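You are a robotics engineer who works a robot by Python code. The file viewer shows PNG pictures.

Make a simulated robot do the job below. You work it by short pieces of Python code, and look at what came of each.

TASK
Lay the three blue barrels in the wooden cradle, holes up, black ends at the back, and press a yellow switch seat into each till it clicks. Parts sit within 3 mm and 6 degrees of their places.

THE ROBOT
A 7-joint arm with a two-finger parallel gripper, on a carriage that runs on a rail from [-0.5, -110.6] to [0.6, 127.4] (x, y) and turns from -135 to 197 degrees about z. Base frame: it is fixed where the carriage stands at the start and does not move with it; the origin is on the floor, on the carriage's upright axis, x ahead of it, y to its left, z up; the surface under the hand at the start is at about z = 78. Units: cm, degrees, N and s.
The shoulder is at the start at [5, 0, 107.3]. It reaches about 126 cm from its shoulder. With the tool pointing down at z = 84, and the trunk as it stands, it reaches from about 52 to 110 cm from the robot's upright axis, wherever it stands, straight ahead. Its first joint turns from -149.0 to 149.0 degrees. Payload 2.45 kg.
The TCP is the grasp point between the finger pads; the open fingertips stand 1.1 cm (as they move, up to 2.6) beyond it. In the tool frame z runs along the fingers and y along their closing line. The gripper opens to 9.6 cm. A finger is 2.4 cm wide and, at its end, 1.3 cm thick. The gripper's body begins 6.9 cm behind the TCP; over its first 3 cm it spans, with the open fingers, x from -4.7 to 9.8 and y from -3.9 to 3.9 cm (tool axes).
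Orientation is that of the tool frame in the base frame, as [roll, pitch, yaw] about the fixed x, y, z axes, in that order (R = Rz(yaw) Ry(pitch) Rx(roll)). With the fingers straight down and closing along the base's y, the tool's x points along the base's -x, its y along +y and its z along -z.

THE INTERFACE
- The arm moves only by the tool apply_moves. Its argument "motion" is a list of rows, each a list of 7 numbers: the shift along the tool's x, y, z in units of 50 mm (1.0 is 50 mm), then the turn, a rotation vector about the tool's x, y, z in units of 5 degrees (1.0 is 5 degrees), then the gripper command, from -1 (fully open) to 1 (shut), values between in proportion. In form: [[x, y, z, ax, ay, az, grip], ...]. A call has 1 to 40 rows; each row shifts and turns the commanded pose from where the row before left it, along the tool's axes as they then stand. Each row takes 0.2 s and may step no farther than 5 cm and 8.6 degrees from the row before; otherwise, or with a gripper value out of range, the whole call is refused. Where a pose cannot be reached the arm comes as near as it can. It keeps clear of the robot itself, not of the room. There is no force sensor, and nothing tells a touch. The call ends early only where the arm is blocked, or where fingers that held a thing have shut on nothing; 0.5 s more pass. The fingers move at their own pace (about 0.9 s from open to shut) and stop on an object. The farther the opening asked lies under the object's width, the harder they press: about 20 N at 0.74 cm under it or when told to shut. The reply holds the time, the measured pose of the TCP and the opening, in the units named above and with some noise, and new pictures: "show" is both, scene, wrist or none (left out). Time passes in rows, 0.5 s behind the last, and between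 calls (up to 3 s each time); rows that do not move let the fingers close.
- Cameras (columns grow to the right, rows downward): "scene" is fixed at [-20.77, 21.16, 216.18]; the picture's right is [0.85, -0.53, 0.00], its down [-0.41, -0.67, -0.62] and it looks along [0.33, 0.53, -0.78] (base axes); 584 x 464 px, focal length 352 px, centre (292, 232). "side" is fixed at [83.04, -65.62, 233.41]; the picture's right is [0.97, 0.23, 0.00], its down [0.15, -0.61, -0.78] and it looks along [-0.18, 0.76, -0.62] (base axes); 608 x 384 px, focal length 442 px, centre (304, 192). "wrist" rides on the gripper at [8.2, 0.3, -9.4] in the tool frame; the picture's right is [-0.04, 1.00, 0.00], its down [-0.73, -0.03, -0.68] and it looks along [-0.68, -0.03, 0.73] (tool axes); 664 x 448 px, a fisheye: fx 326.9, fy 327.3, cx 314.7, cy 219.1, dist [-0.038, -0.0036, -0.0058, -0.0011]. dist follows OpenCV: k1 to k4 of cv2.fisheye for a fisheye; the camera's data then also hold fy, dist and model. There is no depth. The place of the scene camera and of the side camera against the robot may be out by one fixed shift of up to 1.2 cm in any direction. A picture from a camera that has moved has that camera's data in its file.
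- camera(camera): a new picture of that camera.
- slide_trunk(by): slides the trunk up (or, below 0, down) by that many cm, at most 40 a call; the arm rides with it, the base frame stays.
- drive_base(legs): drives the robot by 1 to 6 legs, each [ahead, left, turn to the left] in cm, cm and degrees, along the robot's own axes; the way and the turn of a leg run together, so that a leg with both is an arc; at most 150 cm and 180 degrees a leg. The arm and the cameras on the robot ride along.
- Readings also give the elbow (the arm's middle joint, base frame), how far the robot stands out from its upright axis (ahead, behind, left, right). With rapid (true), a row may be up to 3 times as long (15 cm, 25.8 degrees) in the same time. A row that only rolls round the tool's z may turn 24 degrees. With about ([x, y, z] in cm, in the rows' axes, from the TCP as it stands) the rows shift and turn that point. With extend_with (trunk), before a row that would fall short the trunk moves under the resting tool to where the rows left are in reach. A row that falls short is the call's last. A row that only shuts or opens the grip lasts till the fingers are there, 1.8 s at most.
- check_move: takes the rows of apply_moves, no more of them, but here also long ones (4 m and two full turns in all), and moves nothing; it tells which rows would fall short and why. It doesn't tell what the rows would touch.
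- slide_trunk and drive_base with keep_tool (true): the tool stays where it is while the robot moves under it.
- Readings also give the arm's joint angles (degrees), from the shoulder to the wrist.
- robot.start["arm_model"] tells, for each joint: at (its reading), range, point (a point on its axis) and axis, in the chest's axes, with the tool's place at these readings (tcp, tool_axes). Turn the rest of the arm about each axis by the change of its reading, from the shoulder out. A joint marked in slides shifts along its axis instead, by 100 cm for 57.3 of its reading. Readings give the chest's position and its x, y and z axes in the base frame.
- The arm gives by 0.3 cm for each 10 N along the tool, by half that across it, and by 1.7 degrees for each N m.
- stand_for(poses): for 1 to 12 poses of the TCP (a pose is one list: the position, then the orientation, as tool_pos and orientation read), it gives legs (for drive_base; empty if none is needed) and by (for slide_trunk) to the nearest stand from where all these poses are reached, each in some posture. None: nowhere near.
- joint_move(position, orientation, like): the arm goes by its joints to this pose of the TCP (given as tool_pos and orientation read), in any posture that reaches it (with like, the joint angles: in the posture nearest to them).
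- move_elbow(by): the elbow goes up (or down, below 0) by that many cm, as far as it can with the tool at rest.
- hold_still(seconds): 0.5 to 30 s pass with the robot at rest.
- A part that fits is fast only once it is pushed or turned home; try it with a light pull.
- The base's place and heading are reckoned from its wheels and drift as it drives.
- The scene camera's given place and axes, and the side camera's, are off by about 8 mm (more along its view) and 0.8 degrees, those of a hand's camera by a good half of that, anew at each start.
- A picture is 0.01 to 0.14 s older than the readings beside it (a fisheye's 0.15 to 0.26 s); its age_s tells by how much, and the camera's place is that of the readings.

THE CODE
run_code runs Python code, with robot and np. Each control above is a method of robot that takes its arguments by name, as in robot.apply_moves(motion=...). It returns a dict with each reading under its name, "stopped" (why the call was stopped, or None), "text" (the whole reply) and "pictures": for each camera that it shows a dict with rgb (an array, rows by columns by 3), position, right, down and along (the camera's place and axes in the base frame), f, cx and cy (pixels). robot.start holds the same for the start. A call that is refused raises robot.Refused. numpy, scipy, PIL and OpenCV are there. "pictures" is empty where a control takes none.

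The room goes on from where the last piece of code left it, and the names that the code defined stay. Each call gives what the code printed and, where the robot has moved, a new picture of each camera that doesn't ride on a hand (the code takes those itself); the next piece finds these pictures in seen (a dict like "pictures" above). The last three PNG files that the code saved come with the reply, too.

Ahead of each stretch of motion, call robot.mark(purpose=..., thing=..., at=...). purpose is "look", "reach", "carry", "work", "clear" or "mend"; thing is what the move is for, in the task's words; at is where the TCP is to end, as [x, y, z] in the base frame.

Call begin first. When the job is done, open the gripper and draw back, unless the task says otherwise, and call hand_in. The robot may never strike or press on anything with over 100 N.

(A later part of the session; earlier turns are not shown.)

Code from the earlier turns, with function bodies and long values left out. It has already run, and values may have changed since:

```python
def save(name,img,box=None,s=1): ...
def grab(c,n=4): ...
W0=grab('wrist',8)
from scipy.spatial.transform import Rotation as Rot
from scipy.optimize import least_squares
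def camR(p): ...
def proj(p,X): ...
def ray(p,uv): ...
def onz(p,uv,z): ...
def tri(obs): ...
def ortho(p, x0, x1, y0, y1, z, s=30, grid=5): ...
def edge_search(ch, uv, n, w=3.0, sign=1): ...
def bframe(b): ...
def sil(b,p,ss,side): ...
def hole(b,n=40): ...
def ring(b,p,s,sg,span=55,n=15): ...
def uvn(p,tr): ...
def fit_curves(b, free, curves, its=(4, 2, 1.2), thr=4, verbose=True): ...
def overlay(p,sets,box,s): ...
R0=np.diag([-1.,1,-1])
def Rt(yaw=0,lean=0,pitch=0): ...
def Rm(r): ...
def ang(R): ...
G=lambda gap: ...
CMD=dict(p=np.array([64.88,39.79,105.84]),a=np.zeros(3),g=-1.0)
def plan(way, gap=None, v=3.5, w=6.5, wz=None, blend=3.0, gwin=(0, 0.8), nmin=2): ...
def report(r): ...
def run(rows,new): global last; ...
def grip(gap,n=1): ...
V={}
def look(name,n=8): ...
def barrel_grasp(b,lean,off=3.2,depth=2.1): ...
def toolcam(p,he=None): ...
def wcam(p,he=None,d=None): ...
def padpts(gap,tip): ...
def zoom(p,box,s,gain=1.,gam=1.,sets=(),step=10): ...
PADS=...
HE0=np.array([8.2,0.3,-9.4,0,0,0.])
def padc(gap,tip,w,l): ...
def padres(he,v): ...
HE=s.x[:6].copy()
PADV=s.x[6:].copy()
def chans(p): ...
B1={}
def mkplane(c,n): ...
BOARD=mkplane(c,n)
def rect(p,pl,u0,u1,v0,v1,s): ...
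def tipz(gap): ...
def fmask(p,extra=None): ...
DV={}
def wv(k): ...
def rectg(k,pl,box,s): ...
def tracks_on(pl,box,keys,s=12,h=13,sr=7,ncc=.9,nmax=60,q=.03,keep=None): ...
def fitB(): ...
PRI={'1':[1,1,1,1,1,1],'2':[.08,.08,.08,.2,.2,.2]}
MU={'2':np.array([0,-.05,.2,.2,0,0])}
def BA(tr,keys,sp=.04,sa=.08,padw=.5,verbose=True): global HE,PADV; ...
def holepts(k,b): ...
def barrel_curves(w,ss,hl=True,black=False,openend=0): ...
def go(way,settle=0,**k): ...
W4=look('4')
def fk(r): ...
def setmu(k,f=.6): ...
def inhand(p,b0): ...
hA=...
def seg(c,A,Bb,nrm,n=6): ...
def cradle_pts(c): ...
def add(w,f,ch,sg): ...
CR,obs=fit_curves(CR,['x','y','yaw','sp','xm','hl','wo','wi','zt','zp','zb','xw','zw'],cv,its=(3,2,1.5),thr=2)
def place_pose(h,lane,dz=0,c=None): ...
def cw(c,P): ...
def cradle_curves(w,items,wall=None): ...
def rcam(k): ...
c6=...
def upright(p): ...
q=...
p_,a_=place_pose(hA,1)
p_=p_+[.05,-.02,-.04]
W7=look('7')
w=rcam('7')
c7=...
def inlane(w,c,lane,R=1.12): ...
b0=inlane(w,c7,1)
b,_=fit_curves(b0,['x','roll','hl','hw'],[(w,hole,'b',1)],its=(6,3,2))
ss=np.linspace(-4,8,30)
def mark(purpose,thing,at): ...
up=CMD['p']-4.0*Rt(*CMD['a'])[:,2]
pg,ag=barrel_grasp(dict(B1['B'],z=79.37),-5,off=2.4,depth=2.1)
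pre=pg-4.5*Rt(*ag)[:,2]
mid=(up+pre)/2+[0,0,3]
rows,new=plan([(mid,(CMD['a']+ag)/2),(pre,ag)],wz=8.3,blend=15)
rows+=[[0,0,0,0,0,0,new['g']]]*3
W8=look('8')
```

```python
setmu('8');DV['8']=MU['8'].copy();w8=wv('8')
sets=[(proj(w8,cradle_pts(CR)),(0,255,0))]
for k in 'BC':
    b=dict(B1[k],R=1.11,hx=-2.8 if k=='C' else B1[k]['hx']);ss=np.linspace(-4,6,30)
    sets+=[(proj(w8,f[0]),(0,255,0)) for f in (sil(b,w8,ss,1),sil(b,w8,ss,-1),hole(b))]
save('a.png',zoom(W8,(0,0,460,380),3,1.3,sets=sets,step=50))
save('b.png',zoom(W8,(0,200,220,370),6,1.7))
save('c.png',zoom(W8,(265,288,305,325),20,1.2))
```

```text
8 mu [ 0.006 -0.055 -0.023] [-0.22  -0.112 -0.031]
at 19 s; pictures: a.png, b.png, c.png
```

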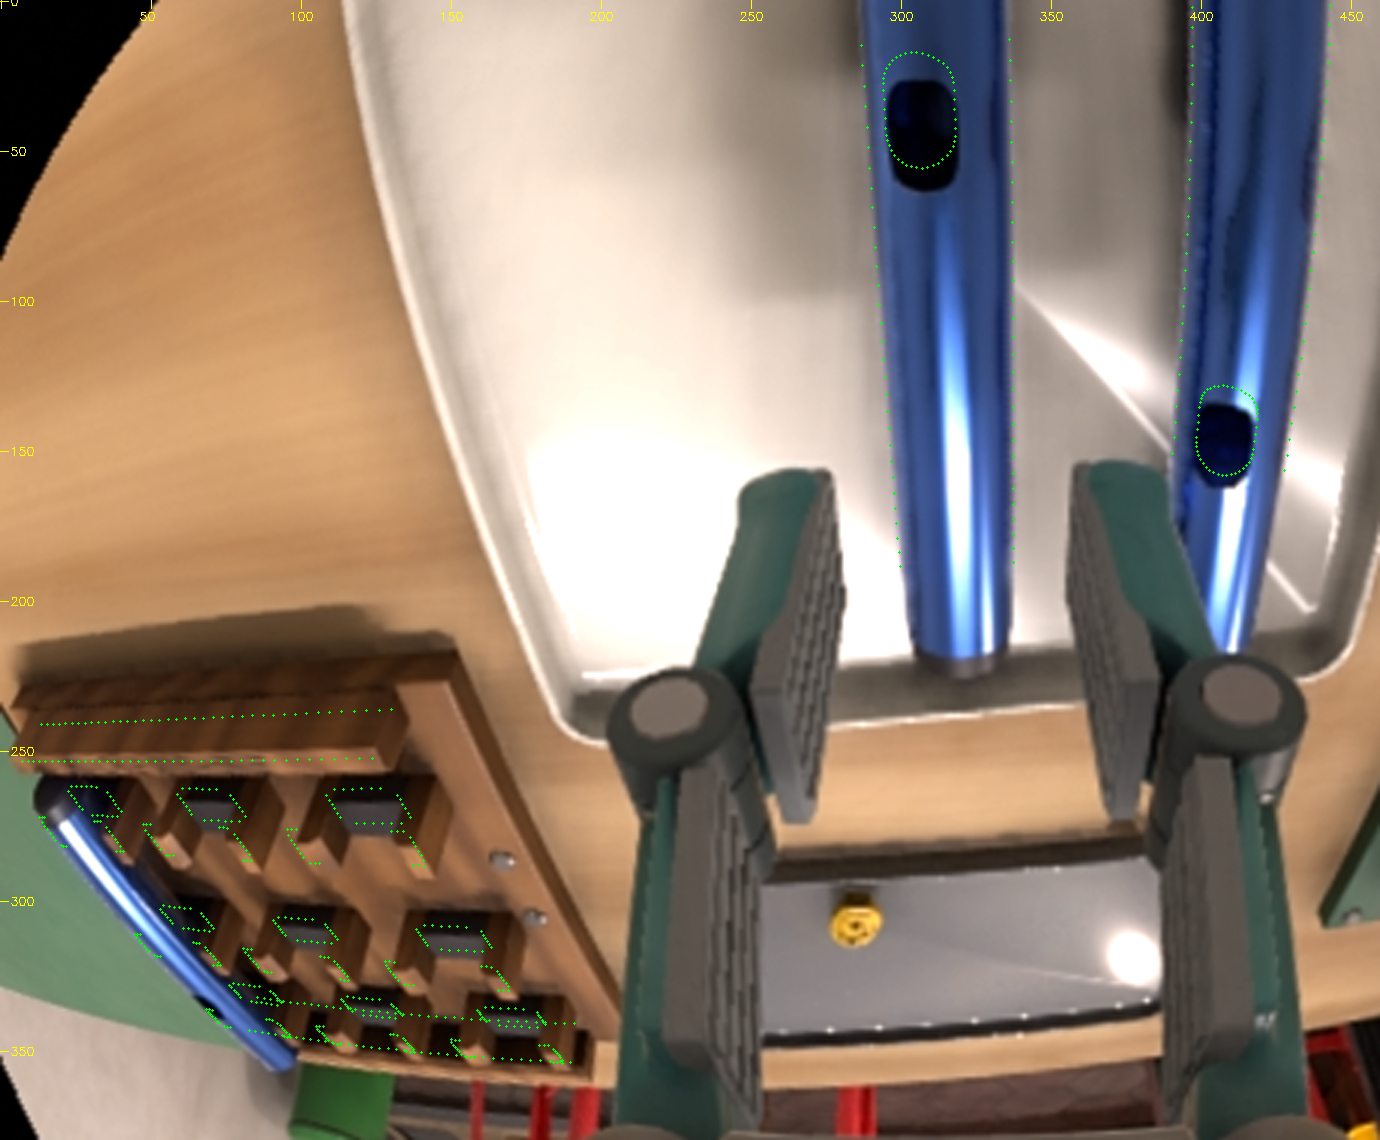

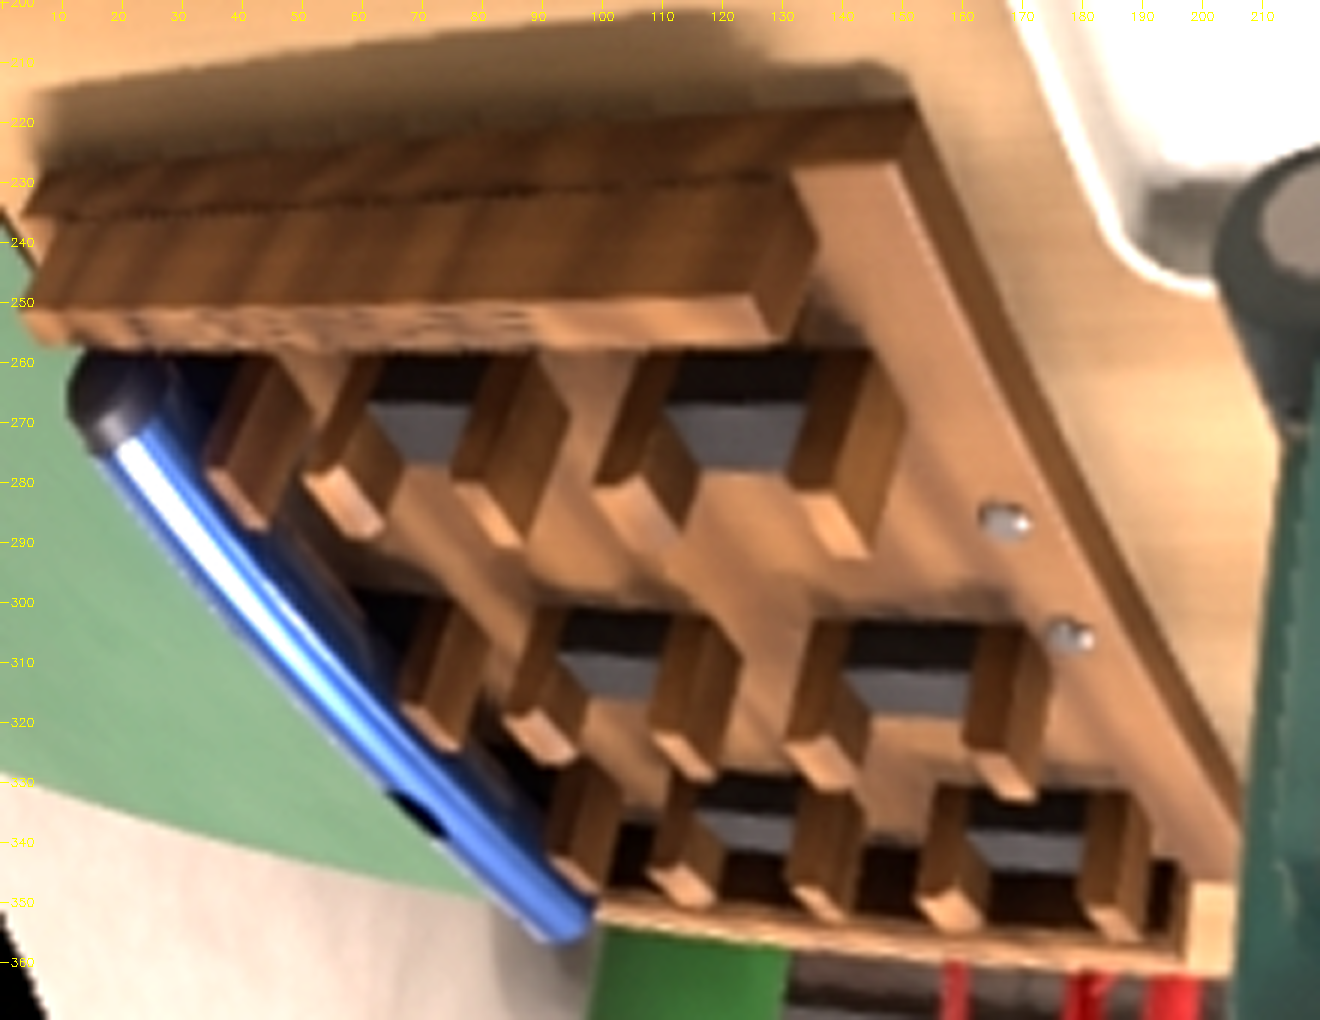

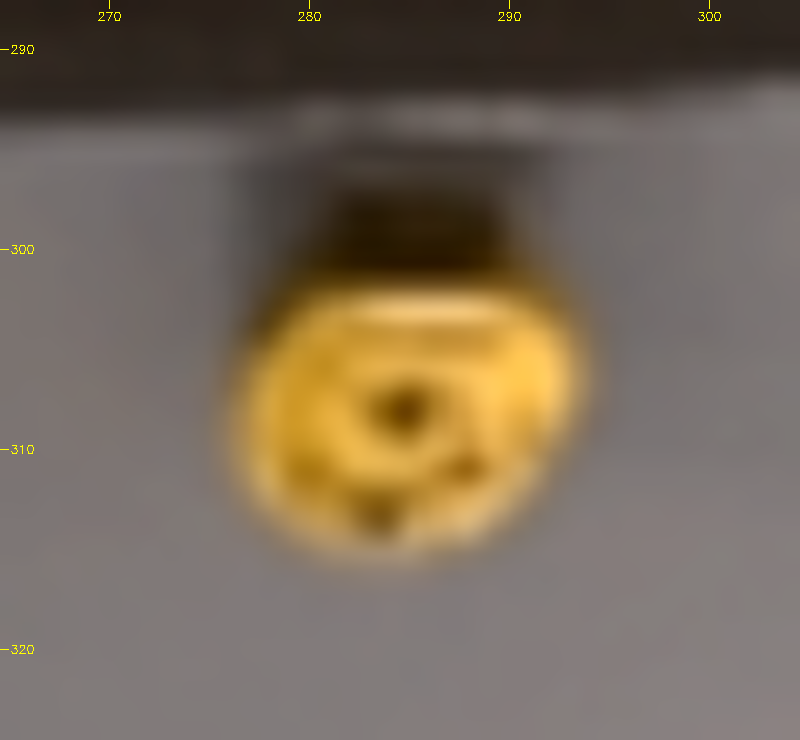

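```python
def padres(he,v):
    w,l,t0,t1,g0,g1=v;tc=toolcam(W0,he)
    return np.r_[((proj(tc,padc(g0,t0,w,l))-PADS[0][1])/.7).ravel(),((proj(tc,padc(g1,t1,w,l))-PADS[1][1])/.7).ravel(),(t0-1.1)/.03,(t1-2.55)/.04,(g0-9.6)/.15,(g1-3.78)/.15]
CF=['x','y','yaw','sp','xm','hl','wo','wi','zt','zp','xw','zw']
def BA2(tr,keys,edges,padw=.5):
    global HE,PADV,CR
    idx={k:np.array([i for i,t in enumerate(tr) if k in t[1]],int) for k in keys}
    uvs={k:np.array([tr[i][1][k] for i in idx[k]]).reshape(-1,2) for k in keys}
    X0=np.array([t[0] for t in tr]);n=len(keys)
    sg=np.array([PRI.get(k,[.04]*3+[.06]*3) for k in keys]);mu=np.array([MU.get(k,np.zeros(6)) for k in keys])
    def solve(v):
        cams={k:wcam(V[k],v[:6],v[12+6*i:18+6*i]) for i,k in enumerate(keys)}
        A=np.zeros((len(tr),3,3));b=np.zeros((len(tr),3))
        for k in keys:
            if not len(idx[k]): continue
            d=ray(cams[k],uvs[k]);w=1/np.sum((X0[idx[k]]-cams[k]['position'])**2,1)
            M=(np.eye(3)-d[:,:,None]*d[:,None,:])*w[:,None,None];A[idx[k]]+=M;b[idx[k]]+=M@cams[k]['position']
        X=np.linalg.solve(A,b[...,None])[...,0];c=dict(CR);c.update(zip(CF,v[12+6*n:]))
        return X,np.concatenate([(proj(cams[k],X[idx[k]])-uvs[k]).ravel() for k in keys]),np.concatenate([((proj(cams[k],fn(c)[0])-e)*nn).sum(1)[ok] for k,fn,e,nn,ok in edges]),c
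    def res(v):
        _,r1,r2,_=solve(v);r=np.r_[r1/.3,r2/.6];r=np.sign(r)*np.sqrt(4*np.log1p(r*r/4))
        return np.r_[r,padw*padres(v[:6],v[6:12]),(v[:6]-HE0)/[.35,.35,.35,.35,.35,.35],((v[12:12+6*n].reshape(-1,6)-mu)/sg).ravel()]
    s=least_squares(res,np.r_[HE,PADV,np.concatenate([DV.get(k,np.zeros(6)) for k in keys]),[CR[k] for k in CF]],max_nfev=20)
    HE=s.x[:6].copy();PADV=s.x[6:12].copy();X,r1,r2,CR=solve(s.x)
    print('HE',HE,'+-',np.sqrt(np.diag(np.linalg.inv(s.jac.T@s.jac)))[:6],'pad',PADV,'mad',np.median(np.abs(r1)),np.median(np.abs(r2)))
    for i,k in enumerate(keys): DV[k]=s.x[12+6*i:18+6*i];print(k,DV[k],'mu',mu[i])
    print({k:round(float(v),3) for k,v in CR.items()})
    return X
EDG=[]
I4=[(-1,'xb'),(0,'xb'),(-1,'xm'),(0,'xm')]
for k,items,wall in(('0',[(-1,'xb'),(0,'xb'),(1,'xb'),(1,'xm')],(-10,10)),('4',I4,(-9,4)),('5',I4,(-9,2)),('7',I4,(-9,2)),('8',I4,None)):
    DV.setdefault(k,MU.get(k,np.zeros(6)).copy());w=wv(k)
    c,obs=fit_curves(dict(CR,x=CR['x']-(.35 if k=='8' else 0)),['x','y','dz','yaw'],cradle_curves(w,items,wall),its=(4,2,1.5),thr=4,verbose=False)
    print(k,np.array([c[j]-CR[j] for j in('x','y','dz','yaw')]));EDG+=[(k,)+o[1:] for o in obs]
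ks=['0','1','2','4','5','7','8']
V['7']['held']=W4['held']
trb=tracks_on(BOARD,(-32,62,-30,6),ks[:-1],sr=10,ncc=.85,h=11)
trh=[]
for n_ in B1:
    kk=['0','1','2']+(['8'] if n_!='A' else [])
    o={k:holepts(k,dict(B1[n_],x=B1[n_]['x']-(.35 if k=='8' else 0))) for k in kk};trh.append((o['0'][0],{k:o[k][1] for k in kk}))
X=BA2(trb+trh,ks,EDG);print(X[-3:])
for x,t in zip(X[-3:],trh): print([np.round(proj(wv(k),x)-t[1][k],1) for k in t[1]])
```

```text
0 [ 0.021  0.064 -0.124  0.045]
4 [-0.008  0.004  0.016  0.02 ]
5 [ 0.057 -0.002 -0.004  0.04 ]
7 [ 0.03  -0.096  0.064 -0.001]
8 [-0.484 -0.059  0.07   0.025]
HE [ 8.223  0.194 -9.049  0.037  0.134 -0.199] +- [0.042 0.023 0.071 0.055 0.068 0.097] pad [1.183 4.446 1.068 2.591 9.867 4.015] mad 0.02196644500851619 0.1364753005041445
0 [ 0.006  0.004 -0.003  0.027  0.01   0.016] mu [0. 0. 0. 0. 0. 0.]
1 [-0.129 -0.032  0.08   0.153  0.259  0.01 ] mu [0. 0. 0. 0. 0. 0.]
2 [-0.027 -0.059  0.102  0.355  0.018 -0.102] mu [-0.019 -0.03   0.112  0.388  0.011 -0.133]
4 [ 0.003 -0.06   0.139  0.057  0.13   0.239] mu [-0.023 -0.024  0.122  0.082  0.174  0.267]
5 [-0.077 -0.026 -0.014  0.294 -0.187  0.157] mu [-0.04   0.003 -0.043  0.288 -0.178  0.16 ]
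7 [0.025 0.02  0.03  0.136 0.099 0.14 ] mu [ 0.028 -0.047  0.063  0.119  0.051  0.182]
8 [ 0.009 -0.015 -0.01  -0.22  -0.106 -0.007] mu [ 0.004 -0.033 -0.014 -0.22  -0.112 -0.031]
{'x': 57.313, 'y': 60.587, 'yaw': -0.414, 'sp': 5.998, 'xb': 5.6, 'xm': -0.791, 'xf': -6.1, 'hl': 0.706, 'wo': 1.977, 'wi': 1.175, 'wt': 1.45, 'zt': 81.557, 'zp': 80.176, 'zb': 78.953, 'xw': 8.222, 'zw': 80.826, 'dz': 0.0}
[[72.03  44.755 80.454]
 [77.997 39.79  80.456]
 [72.385 34.411 80.39 ]]
[array([ 0. , -0.1]), array([ 0.1, -0.1]), array([-0.1,  0.1])]
[array([-0.,  0.]), array([-0.1, -0.1]), array([-0.,  0.]), array([-0.1, -0. ])]
[array([ 0.2, -0. ]), array([-0.1, -0. ]), array([ 0., -0.]), array([ 0., -0.])]
at 19 s; pictures: none, as the robot has not moved
```

```python
CR['zb']=79.25
for k in 'BC':
    s1=np.linspace(-3,6.5,30) if k!='B' else np.linspace(-2,3,20)
    cv=barrel_curves(wv('0'),np.linspace(-7,6.5,30),black=k!='B',openend=-1 if k!='B' else 1)+barrel_curves(wv('1'),s1,black=k!='B')+barrel_curves(wv('2'),s1,black=k!='B')+barrel_curves(wv('8'),np.linspace(-3.5,6.5,30) if k=='B' else np.linspace(-3,4,30))
    bb,obs=fit_curves(B1[k],['x','y','z'],cv,its=(7,4),verbose=False)
    B1[k],obs=fit_curves(bb,['x','y','z','yaw','R','roll','hx','hl','hw']+(['L'] if k!='B' else []),cv,its=(3,2,2))
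    c,R=bframe(B1[k]);print('hole from open end',B1[k]['L']/2+B1[k]['hx'])
b=dict(B1['B']);c,R=bframe(b);c=c+R[:,0]*(b['hx']+2.8);b.update(x=c[0],y=c[1],hx=-2.8,L=16.0);B1['B']=b
pg,ag=barrel_grasp(b,-5,off=2.4,depth=2.03);print(pg,ag)
mark('reach','blue barrel (middle one in the tray)',pg)
rows,new=plan([(pg,ag)],v=1.8);rows+=[[0,0,0,0,0,0,new['g']]]*2+[[0,0,0,0,0,0,1.0]];new['g']=1.0
run(rows,new)
W9=look('9');save('a.png',W9['rgb'],None,2)
def inhand2(p,b0):
    q=upright(p)
    b,_=fit_curves(b0,['x','roll'],[(q,hole,'b',1)],its=(9,5,3),verbose=False)
    b,obs=fit_curves(b,['x','z','roll','hl','hw'],[(q,hole,'b',1),(q,lambda b:ring(b,q,b['L']/2,1),'lum',1)],its=(3,2,2))
    ss=np.linspace(-4,8,30)
    return b,zoom(p,(240,0,400,300),4,1.5,sets=[(proj(q,f[0]),(0,255,0)) for f in (sil(b,q,ss,1),sil(b,q,ss,-1),hole(b),ring(b,q,b['L']/2,1))],step=50)
hA,_=inhand2(W4,dict(hA,x=-3.55,z=-1.9,L=16.0,R=1.12))
hB,im=inhand2(W9,dict(hA,x=-2.4,z=-2.03,roll=-15));save('b.png',im)
```

```text
{'z': 79.524, 'R': 1.079, 'L': 16.3, 'hx': -3.01, 'hl': 0.91, 'hw': 0.535, 'pitch': 0.0, 'x': 74.998, 'y': 39.349, 'yaw': 181.984, 'roll': -19.766} mad 0.2 415
hole from open end 5.139708181559691
{'z': 79.499, 'R': 1.07, 'L': 16.073, 'hx': -2.777, 'hl': 0.909, 'hw': 0.531, 'pitch': 0.0, 'x': 75.182, 'y': 34.049, 'yaw': 2.924, 'roll': 29.239} mad 0.2 499
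hole from open end 5.259835630771088
[72.803 39.45  81.547] [181.984  -5.      0.   ]
t 21.5 pos [72.78, 39.49, 81.55] d [-0.023  0.04   0.003] ang [-178.2   -5.1    0.1] cmd [181.984  -5.      0.   ] gap 2.23 stopped None J [-31.4, 87.0, 8.5, 10.6, -4.5, -89.4, -150.3] chest [0.03, 0.05, 107.33]
9 cam in cmd tool [ 8.34   0.575 -9.459] [-0.043  0.999 -0.002] [-0.677 -0.028  0.735]
{'z': -1.844, 'R': 1.12, 'L': 16.0, 'hx': -2.8, 'hl': 0.935, 'hw': 0.541, 'pitch': 0.0, 'x': -3.577, 'y': 0.0, 'yaw': 0.0, 'roll': 12.893} mad 0.29 65
{'z': -2.098, 'R': 1.12, 'L': 16.0, 'hx': -2.8, 'hl': 0.931, 'hw': 0.544, 'pitch': 0.0, 'x': -2.357, 'y': 0.0, 'yaw': 0.0, 'roll': -10.666} mad 0.31 55
at 22 s; pictures: scene, side, a.png, b.png
```

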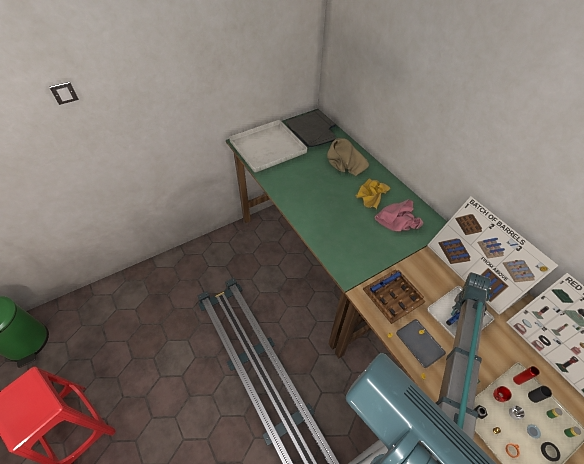

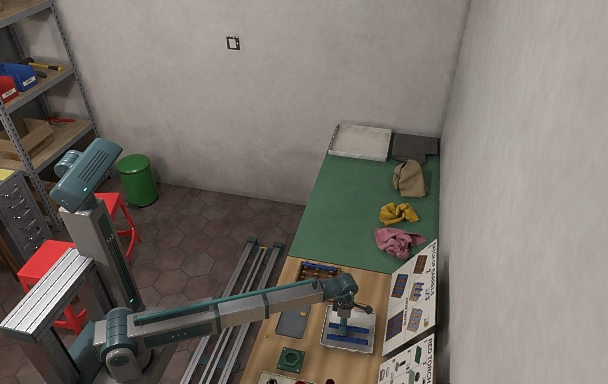

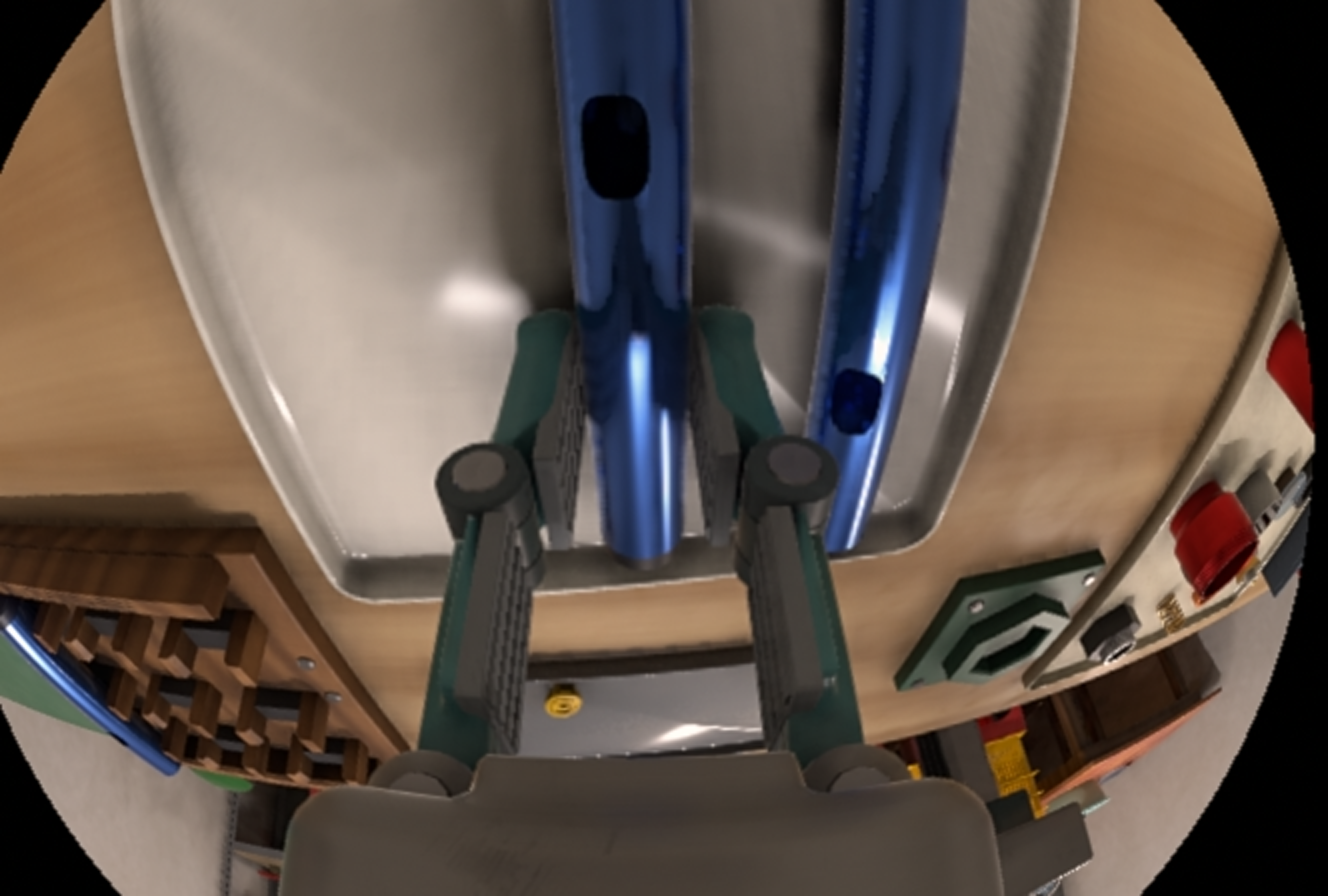

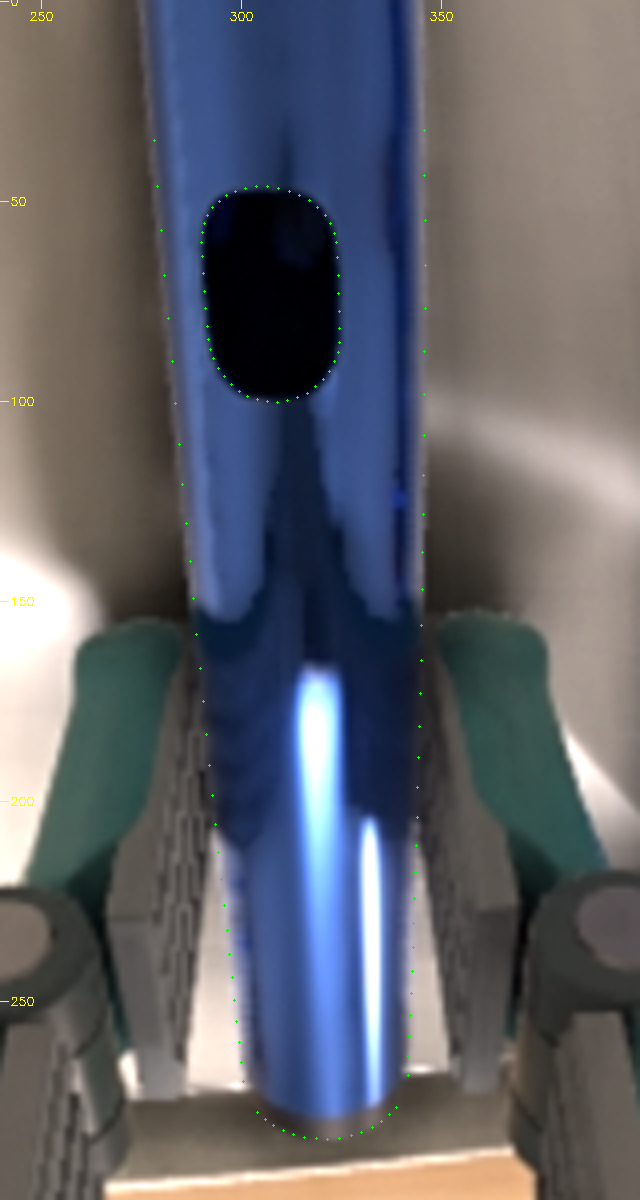

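```python
def place_pose(h,lane,dz=0,c=None):
    c=c or CR
    ch,Rh=bframe(h);Rb=Rot.from_euler('z',c['yaw'],degrees=True).as_matrix()
    Ru=Rb@Rh.T;a=ang(Ru@R0);return cw(c,[0,lane*c['sp'],c['zp']+1.06+dz])-Ru@ch,a
print('check with first barrel',place_pose(hA,1),V['7']['cmd'])
hB.update(roll=-12.5,z=-2.05)
pf,af=place_pose(hB,0);print(pf,af)
a0=CMD['a'].copy();p0=CMD['p'].copy()
rows,new=plan([(p0+[0,0,7.5],a0+(af-a0)*.03),(pf+[0,0,6.5],a0+(af-a0)*.99),(pf+[0,0,1.9],af)],wz=8.3,v=3,blend=4);rows+=[[0,0,0,0,0,0,new['g']]]*3
print(len(rows),robot.check_move(motion=rows)['text'])
mark('carry','blue barrel to the middle lane of the wooden cradle',pf)
run(rows,new)
W10=look('10');W10['held']=np.array([[x,y,z] for x in(-5.8,8) for y in(-1.2,1.2) for z in(1,3.2)]);w=rcam('10')
IM=[(-1,'xb'),(-1,'xm')]
c10,_=fit_curves(CR,['x','y','dz'],cradle_curves(w,IM,(-9,-4.5)),its=(6,3,1.5),thr=2,verbose=False)
print(np.array([c10[k]-CR[k] for k in('x','y','dz','yaw')]))
save('a.png',zoom(W10,(90,0,540,330),3,1.6,sets=[(proj(w,cradle_pts(c10)),(0,255,0))],step=50))
hB,im=inhand2(W10,hB);save('b.png',im)
```

```text
check with first barrel (array([60.931, 66.148, 83.033]), array([ -0.414, -12.893,   0.   ])) {'p': array([61.017, 66.162, 82.924]), 'a': array([ -0.431, -12.8  ,   0.   ]), 'g': array(0.312)}
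[59.674 61.014 83.237] [-0.414 12.5    0.   ]
29 every row is in reach
t 27.4 pos [59.51, 61.01, 85.15] d [-0.164 -0.004  0.013] ang [-0.4 12.3  0.1] cmd [-0.414 12.5    0.   ] gap 2.23 stopped None J [-50.2, 89.3, 10.4, 12.2, -7.9, -98.9, 50.0] chest [0.03, 0.05, 107.33]
10 cam in cmd tool [ 8.2    0.095 -9.447] [-0.038  0.999 -0.003] [-0.676 -0.023  0.736]
10 mu [-0.071 -0.059  0.026] [0.307 0.246 0.038]
[ 0.042  0.059 -0.034  0.   ]
{'z': -2.105, 'R': 1.12, 'L': 16.0, 'hx': -2.8, 'hl': 0.932, 'hw': 0.545, 'pitch': 0.0, 'x': -2.355, 'y': 0.0, 'yaw': 0.0, 'roll': -10.511} mad 0.3 65
at 27 s; pictures: scene, side, a.png, b.png
```

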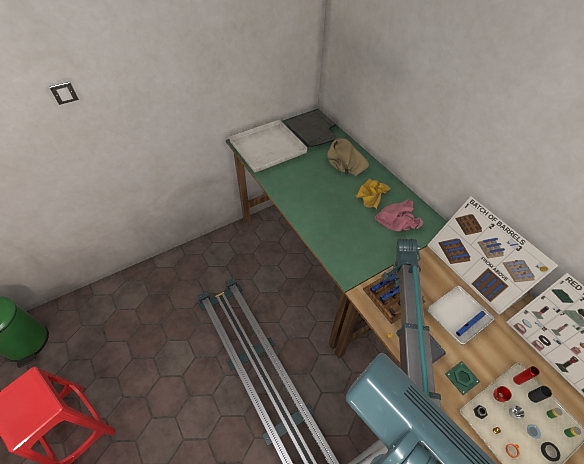

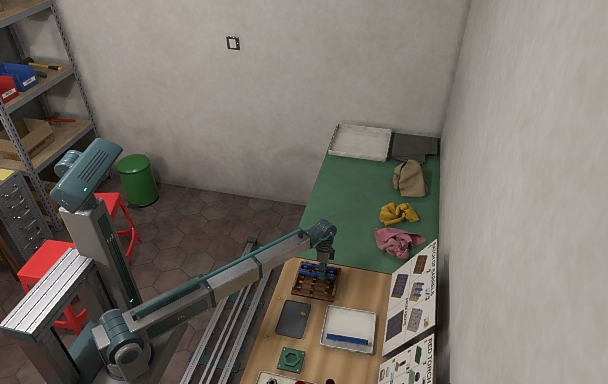

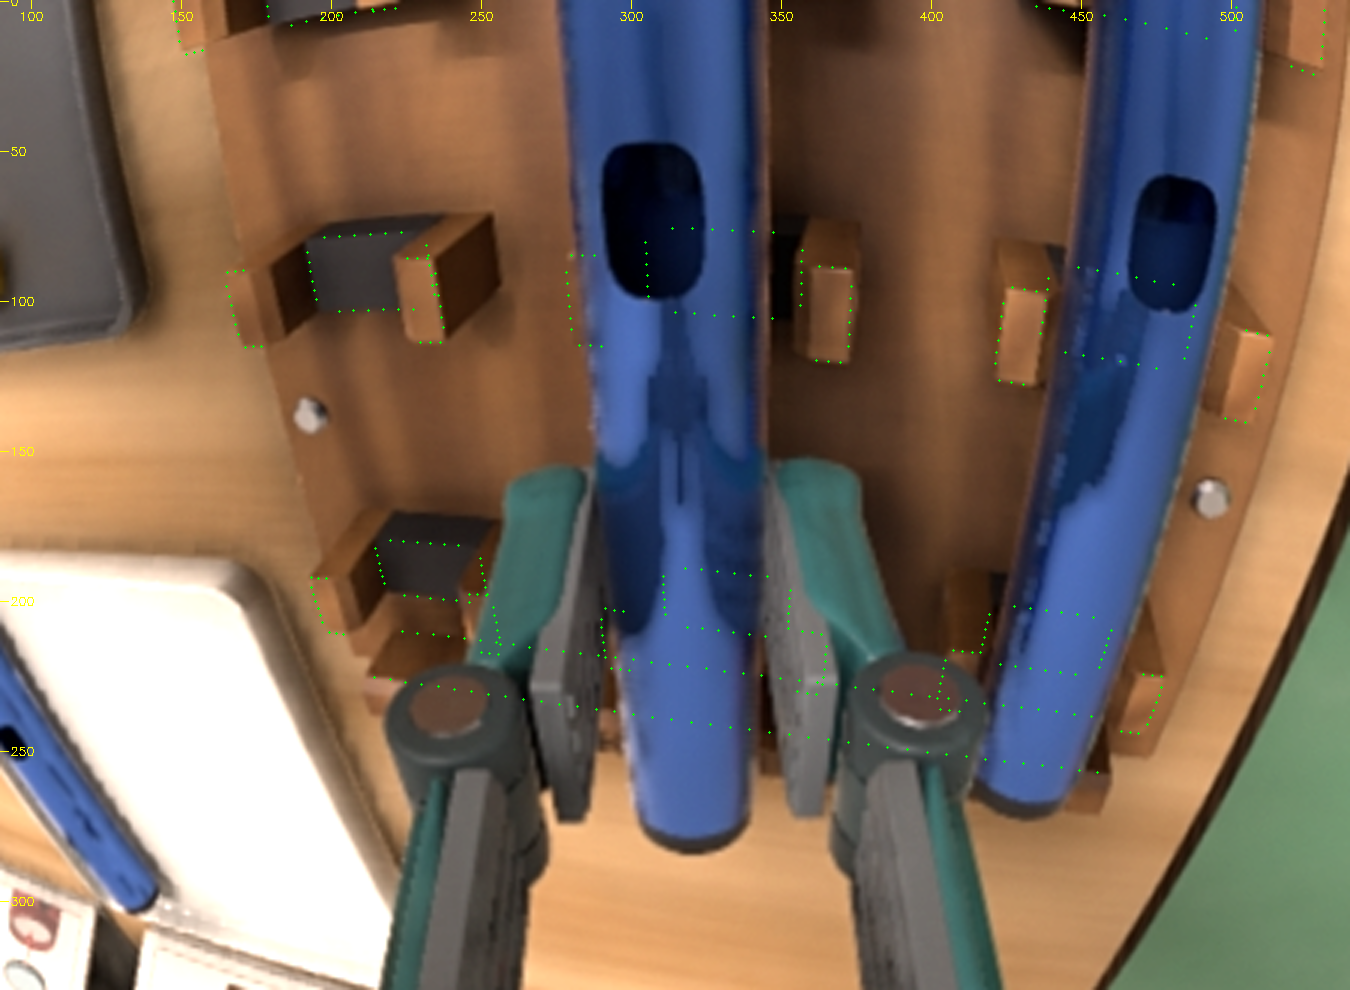

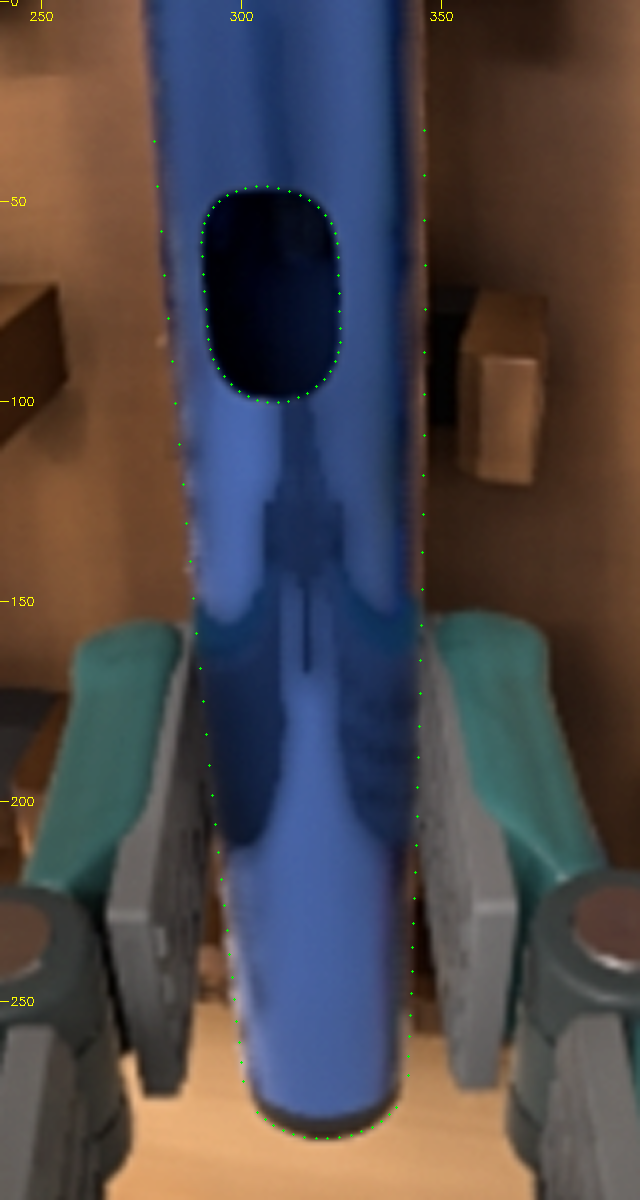

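```python
pf,af=place_pose(hB,0,dz=-.06,c=c10);pf=pf+[.02,-.02,0];print(pf,af)
go([(pf,af)],v=.8,settle=1)
W11=look('11');w=rcam('11')
c11,_=fit_curves(c10,['x','y','dz'],cradle_curves(w,IM,(-9,-4.5)),its=(6,3,1.5),thr=2,verbose=False)
print(np.array([c11[k]-CR[k] for k in('x','y','dz','yaw')]))
h,im=inhand2(W11,hB)
if abs(c11['dz'])<.25 and abs(h['z']-hB['z'])<.15:
    mark('clear','blue barrel in the middle lane of the cradle',CMD['p']-4.0*Rt(*CMD['a'])[:,2])
    grip(3.3)
    W12=look('12');w=rcam('12')
    c12,_=fit_curves(c11,['x','y','dz'],cradle_curves(w,IM,(-9,-4.5)),its=(6,3,1.5),thr=2,verbose=False)
    sets=[];ss=np.linspace(-4,8,30)
    for l in(0,1):
        b0=inlane(w,c12,l,1.1);b,_=fit_curves(b0,['x','roll','hl','hw'],[(w,hole,'b',1)],its=(6,3,2));print(b['x']-b0['x'])
        sets+=[(proj(w,f[0]),(0,255,0)) for f in (sil(b,w,ss,1),sil(b,w,ss,-1),hole(b),ring(b,w,b['L']/2,1))]
    save('a.png',zoom(W12,(230,0,550,310),4,1.6,sets=sets,step=50))
```

```text
[59.733 60.992 83.211] [-0.414 10.511  0.   ]
t 28.7 pos [59.69, 61.0, 83.34] d [-0.043  0.008  0.129] ang [-0.4 10.6 -0.1] cmd [-0.414 10.511  0.   ] gap 2.23 stopped None J [-49.9, 88.2, 10.3, 12.1, -6.8, -96.3, 50.0] chest [0.01, 0.03, 107.34]
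11 cam in cmd tool [ 8.268  0.297 -9.512] [-0.041  0.999  0.002] [-0.678 -0.029  0.734]
11 mu [-0.018  0.04   0.141] [-0.004  0.063 -0.08 ]
[-0.003  0.002 -0.274  0.   ]
{'z': -2.096, 'R': 1.12, 'L': 16.0, 'hx': -2.8, 'hl': 0.932, 'hw': 0.545, 'pitch': 0.0, 'x': -2.357, 'y': 0.0, 'yaw': 0.0, 'roll': -10.4} mad 0.29 65
at 29 s; pictures: scene, side
```

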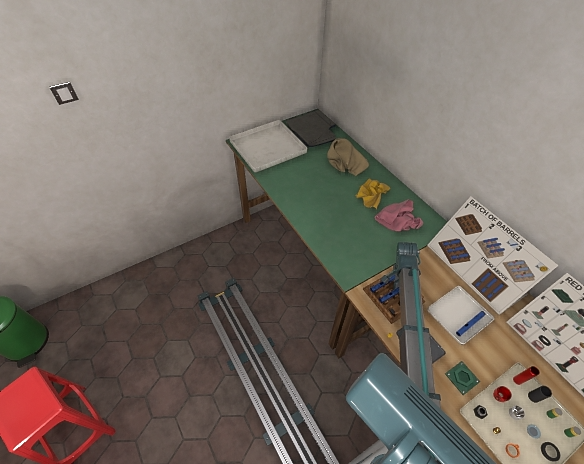

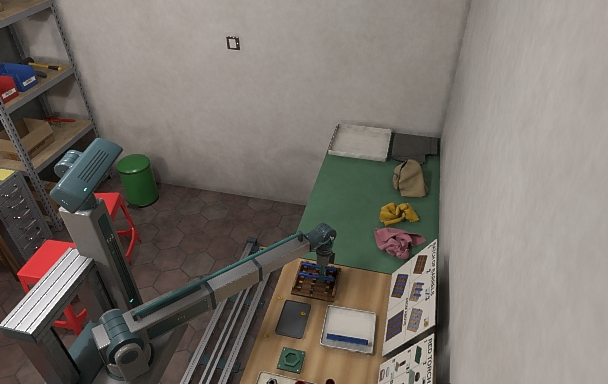

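```python
mark('clear','blue barrel in the middle lane of the cradle',CMD['p']-4.0*Rt(*CMD['a'])[:,2])
grip(3.3)
W12=look('12');w=rcam('12')
c12,_=fit_curves(c11,['x','y','dz'],cradle_curves(w,IM,(-9,-4.5)),its=(6,3,1.5),thr=2,verbose=False)
print(np.array([c12[k]-CR[k] for k in('x','y','dz','yaw')]))
sets=[];ss=np.linspace(-4,8,30)
for l in(0,1):
    b0=inlane(w,c12,l,1.1);b,_=fit_curves(b0,['x','roll','hl','hw'],[(w,hole,'b',1)],its=(6,3,2));print(b['x']-b0['x'])
    sets+=[(proj(w,f[0]),(0,255,0)) for f in (sil(b,w,ss,1),sil(b,w,ss,-1),hole(b),ring(b,w,b['L']/2,1))]
save('a.png',zoom(W12,(230,0,550,310),4,1.6,sets=sets,step=50))
```

```text
t 29.5 pos [59.78, 60.97, 83.09] d [ 0.047 -0.022 -0.121] ang [-0.4 10.6 -0.1] cmd [-0.414 10.511  0.   ] gap 3.27 stopped None J [-49.9, 88.0, 10.3, 12.1, -6.8, -96.1, 50.0] chest [0.03, 0.05, 107.33]
12 cam in cmd tool [ 8.308  0.34  -9.337] [-0.039  0.999  0.001] [-0.68  -0.028  0.733]
12 mu [-0.003  0.031 -0.105] [ 0.038 -0.028  0.027]
[0.018 0.024 0.136 0.   ]
{'z': 81.412, 'R': 1.1, 'L': 16.0, 'hx': -2.8, 'hl': 0.925, 'hw': 0.543, 'pitch': 0.0, 'x': 57.369, 'y': 60.61, 'yaw': -0.414, 'roll': -0.731} mad 0.32 50
0.03768166059247591
{'z': 81.412, 'R': 1.1, 'L': 16.0, 'hx': -2.8, 'hl': 0.933, 'hw': 0.532, 'pitch': 0.0, 'x': 57.463, 'y': 66.609, 'yaw': -0.414, 'roll': -2.472} mad 0.3 50
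0.08816719386288696
at 30 s; pictures: scene, side, a.png
```

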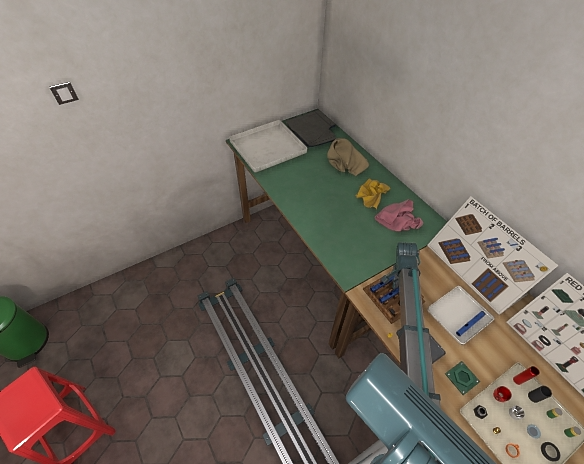

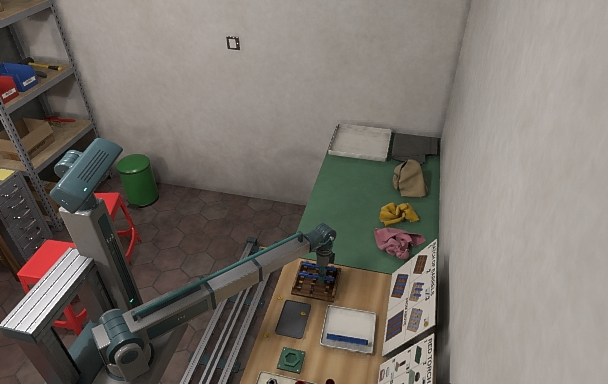

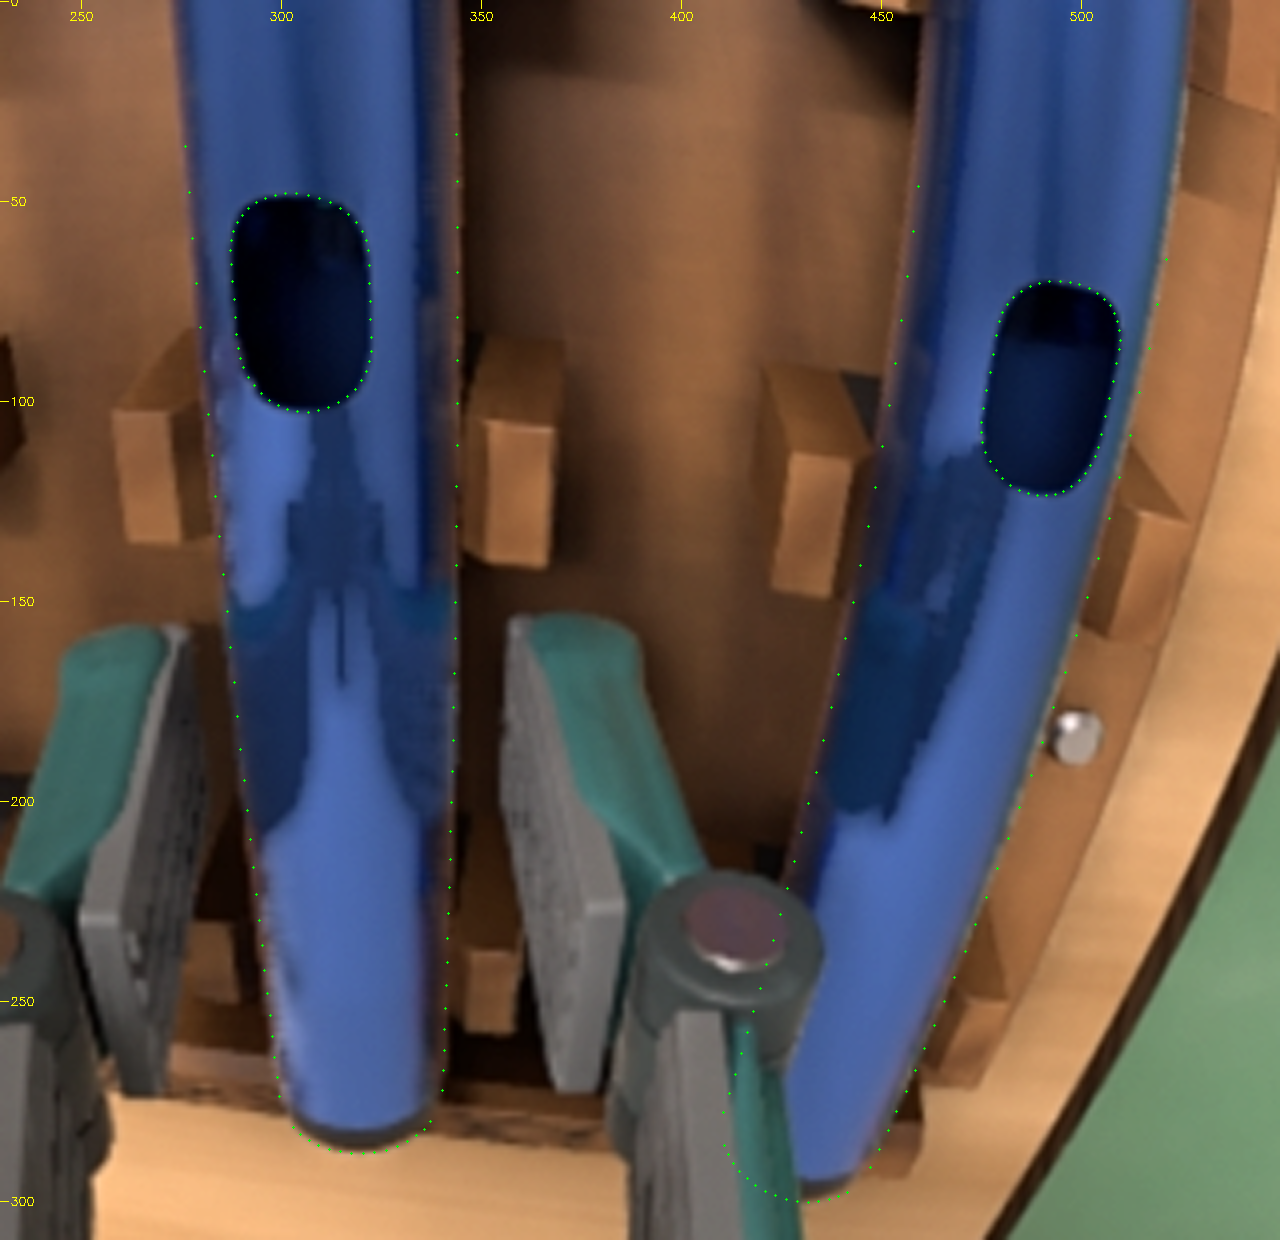

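```python
up=CMD['p']-4.0*Rt(*CMD['a'])[:,2]
go([(up,CMD['a'])],v=2.5)
b=dict(B1['C']);pg,ag=barrel_grasp(b,7,off=2.4,depth=2.02);print(pg,ag)
zt=Rt(*ag)[:,2]
mark('reach','blue barrel (last one in the tray)',pg)
r1,n1=plan([(pg-6.5*zt,ag),(pg,ag)],blend=3,v=3.0)
run(r1+[[0,0,0,0,0,0,n1['g']]]*2,n1)
W13=look('13');setmu('13',1);DV['13']=MU['13'];w=wv('13');ss=np.linspace(-4,8,30)
bb,_=fit_curves(b,['x','y','z','roll','yaw'],barrel_curves(w,np.linspace(-4,6.5,30),black=True),its=(6,3,2))
ch=Rt(*CMD['a']).T@(bframe(bb)[0]-CMD['p']-MU['13'][:3]);print('centre in tool',ch)
save('a.png',zoom(W13,(200,0,430,310),4,1.3,sets=[(proj(w,f[0]),(0,255,0)) for f in (sil(bb,w,ss,1),sil(bb,w,ss,-1),hole(bb),ring(bb,w,b['L']/2,1))],step=50))
```

```text
t 30.8 pos [59.82, 61.7, 87.12] d [ 0.082 -0.022 -0.024] ang [-0.3 10.6 -0.1] cmd [-0.414 10.511  0.   ] gap 3.27 stopped None J [-50.2, 90.8, 10.5, 12.2, -6.9, -98.9, 49.9] chest [0.03, 0.05, 107.33]
[77.567 34.418 81.504] [2.924 7.    0.   ]
t 34.5 pos [77.63, 34.36, 81.45] d [ 0.063 -0.058 -0.054] ang [2.8 7.  0.1] cmd [2.924 7.    0.   ] gap 3.27 stopped None J [-27.0, 86.9, 9.4, 11.0, -6.3, -89.9, 24.4] chest [0.03, 0.05, 107.33]
13 cam in cmd tool [ 8.184  0.296 -9.422] [-0.042  0.999  0.   ] [-0.676 -0.029  0.737]
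13 mu [ 0.061 -0.04  -0.044] [ 0.085  0.245 -0.165]
{'z': 79.511, 'R': 1.07, 'L': 16.073, 'hx': -2.777, 'hl': 0.909, 'hw': 0.531, 'pitch': 0.0, 'x': 75.222, 'y': 34.152, 'yaw': 2.769, 'roll': 28.605} mad 0.4 125
centre in tool [2.414 0.136 1.947]
at 35 s; pictures: scene, side, a.png
```

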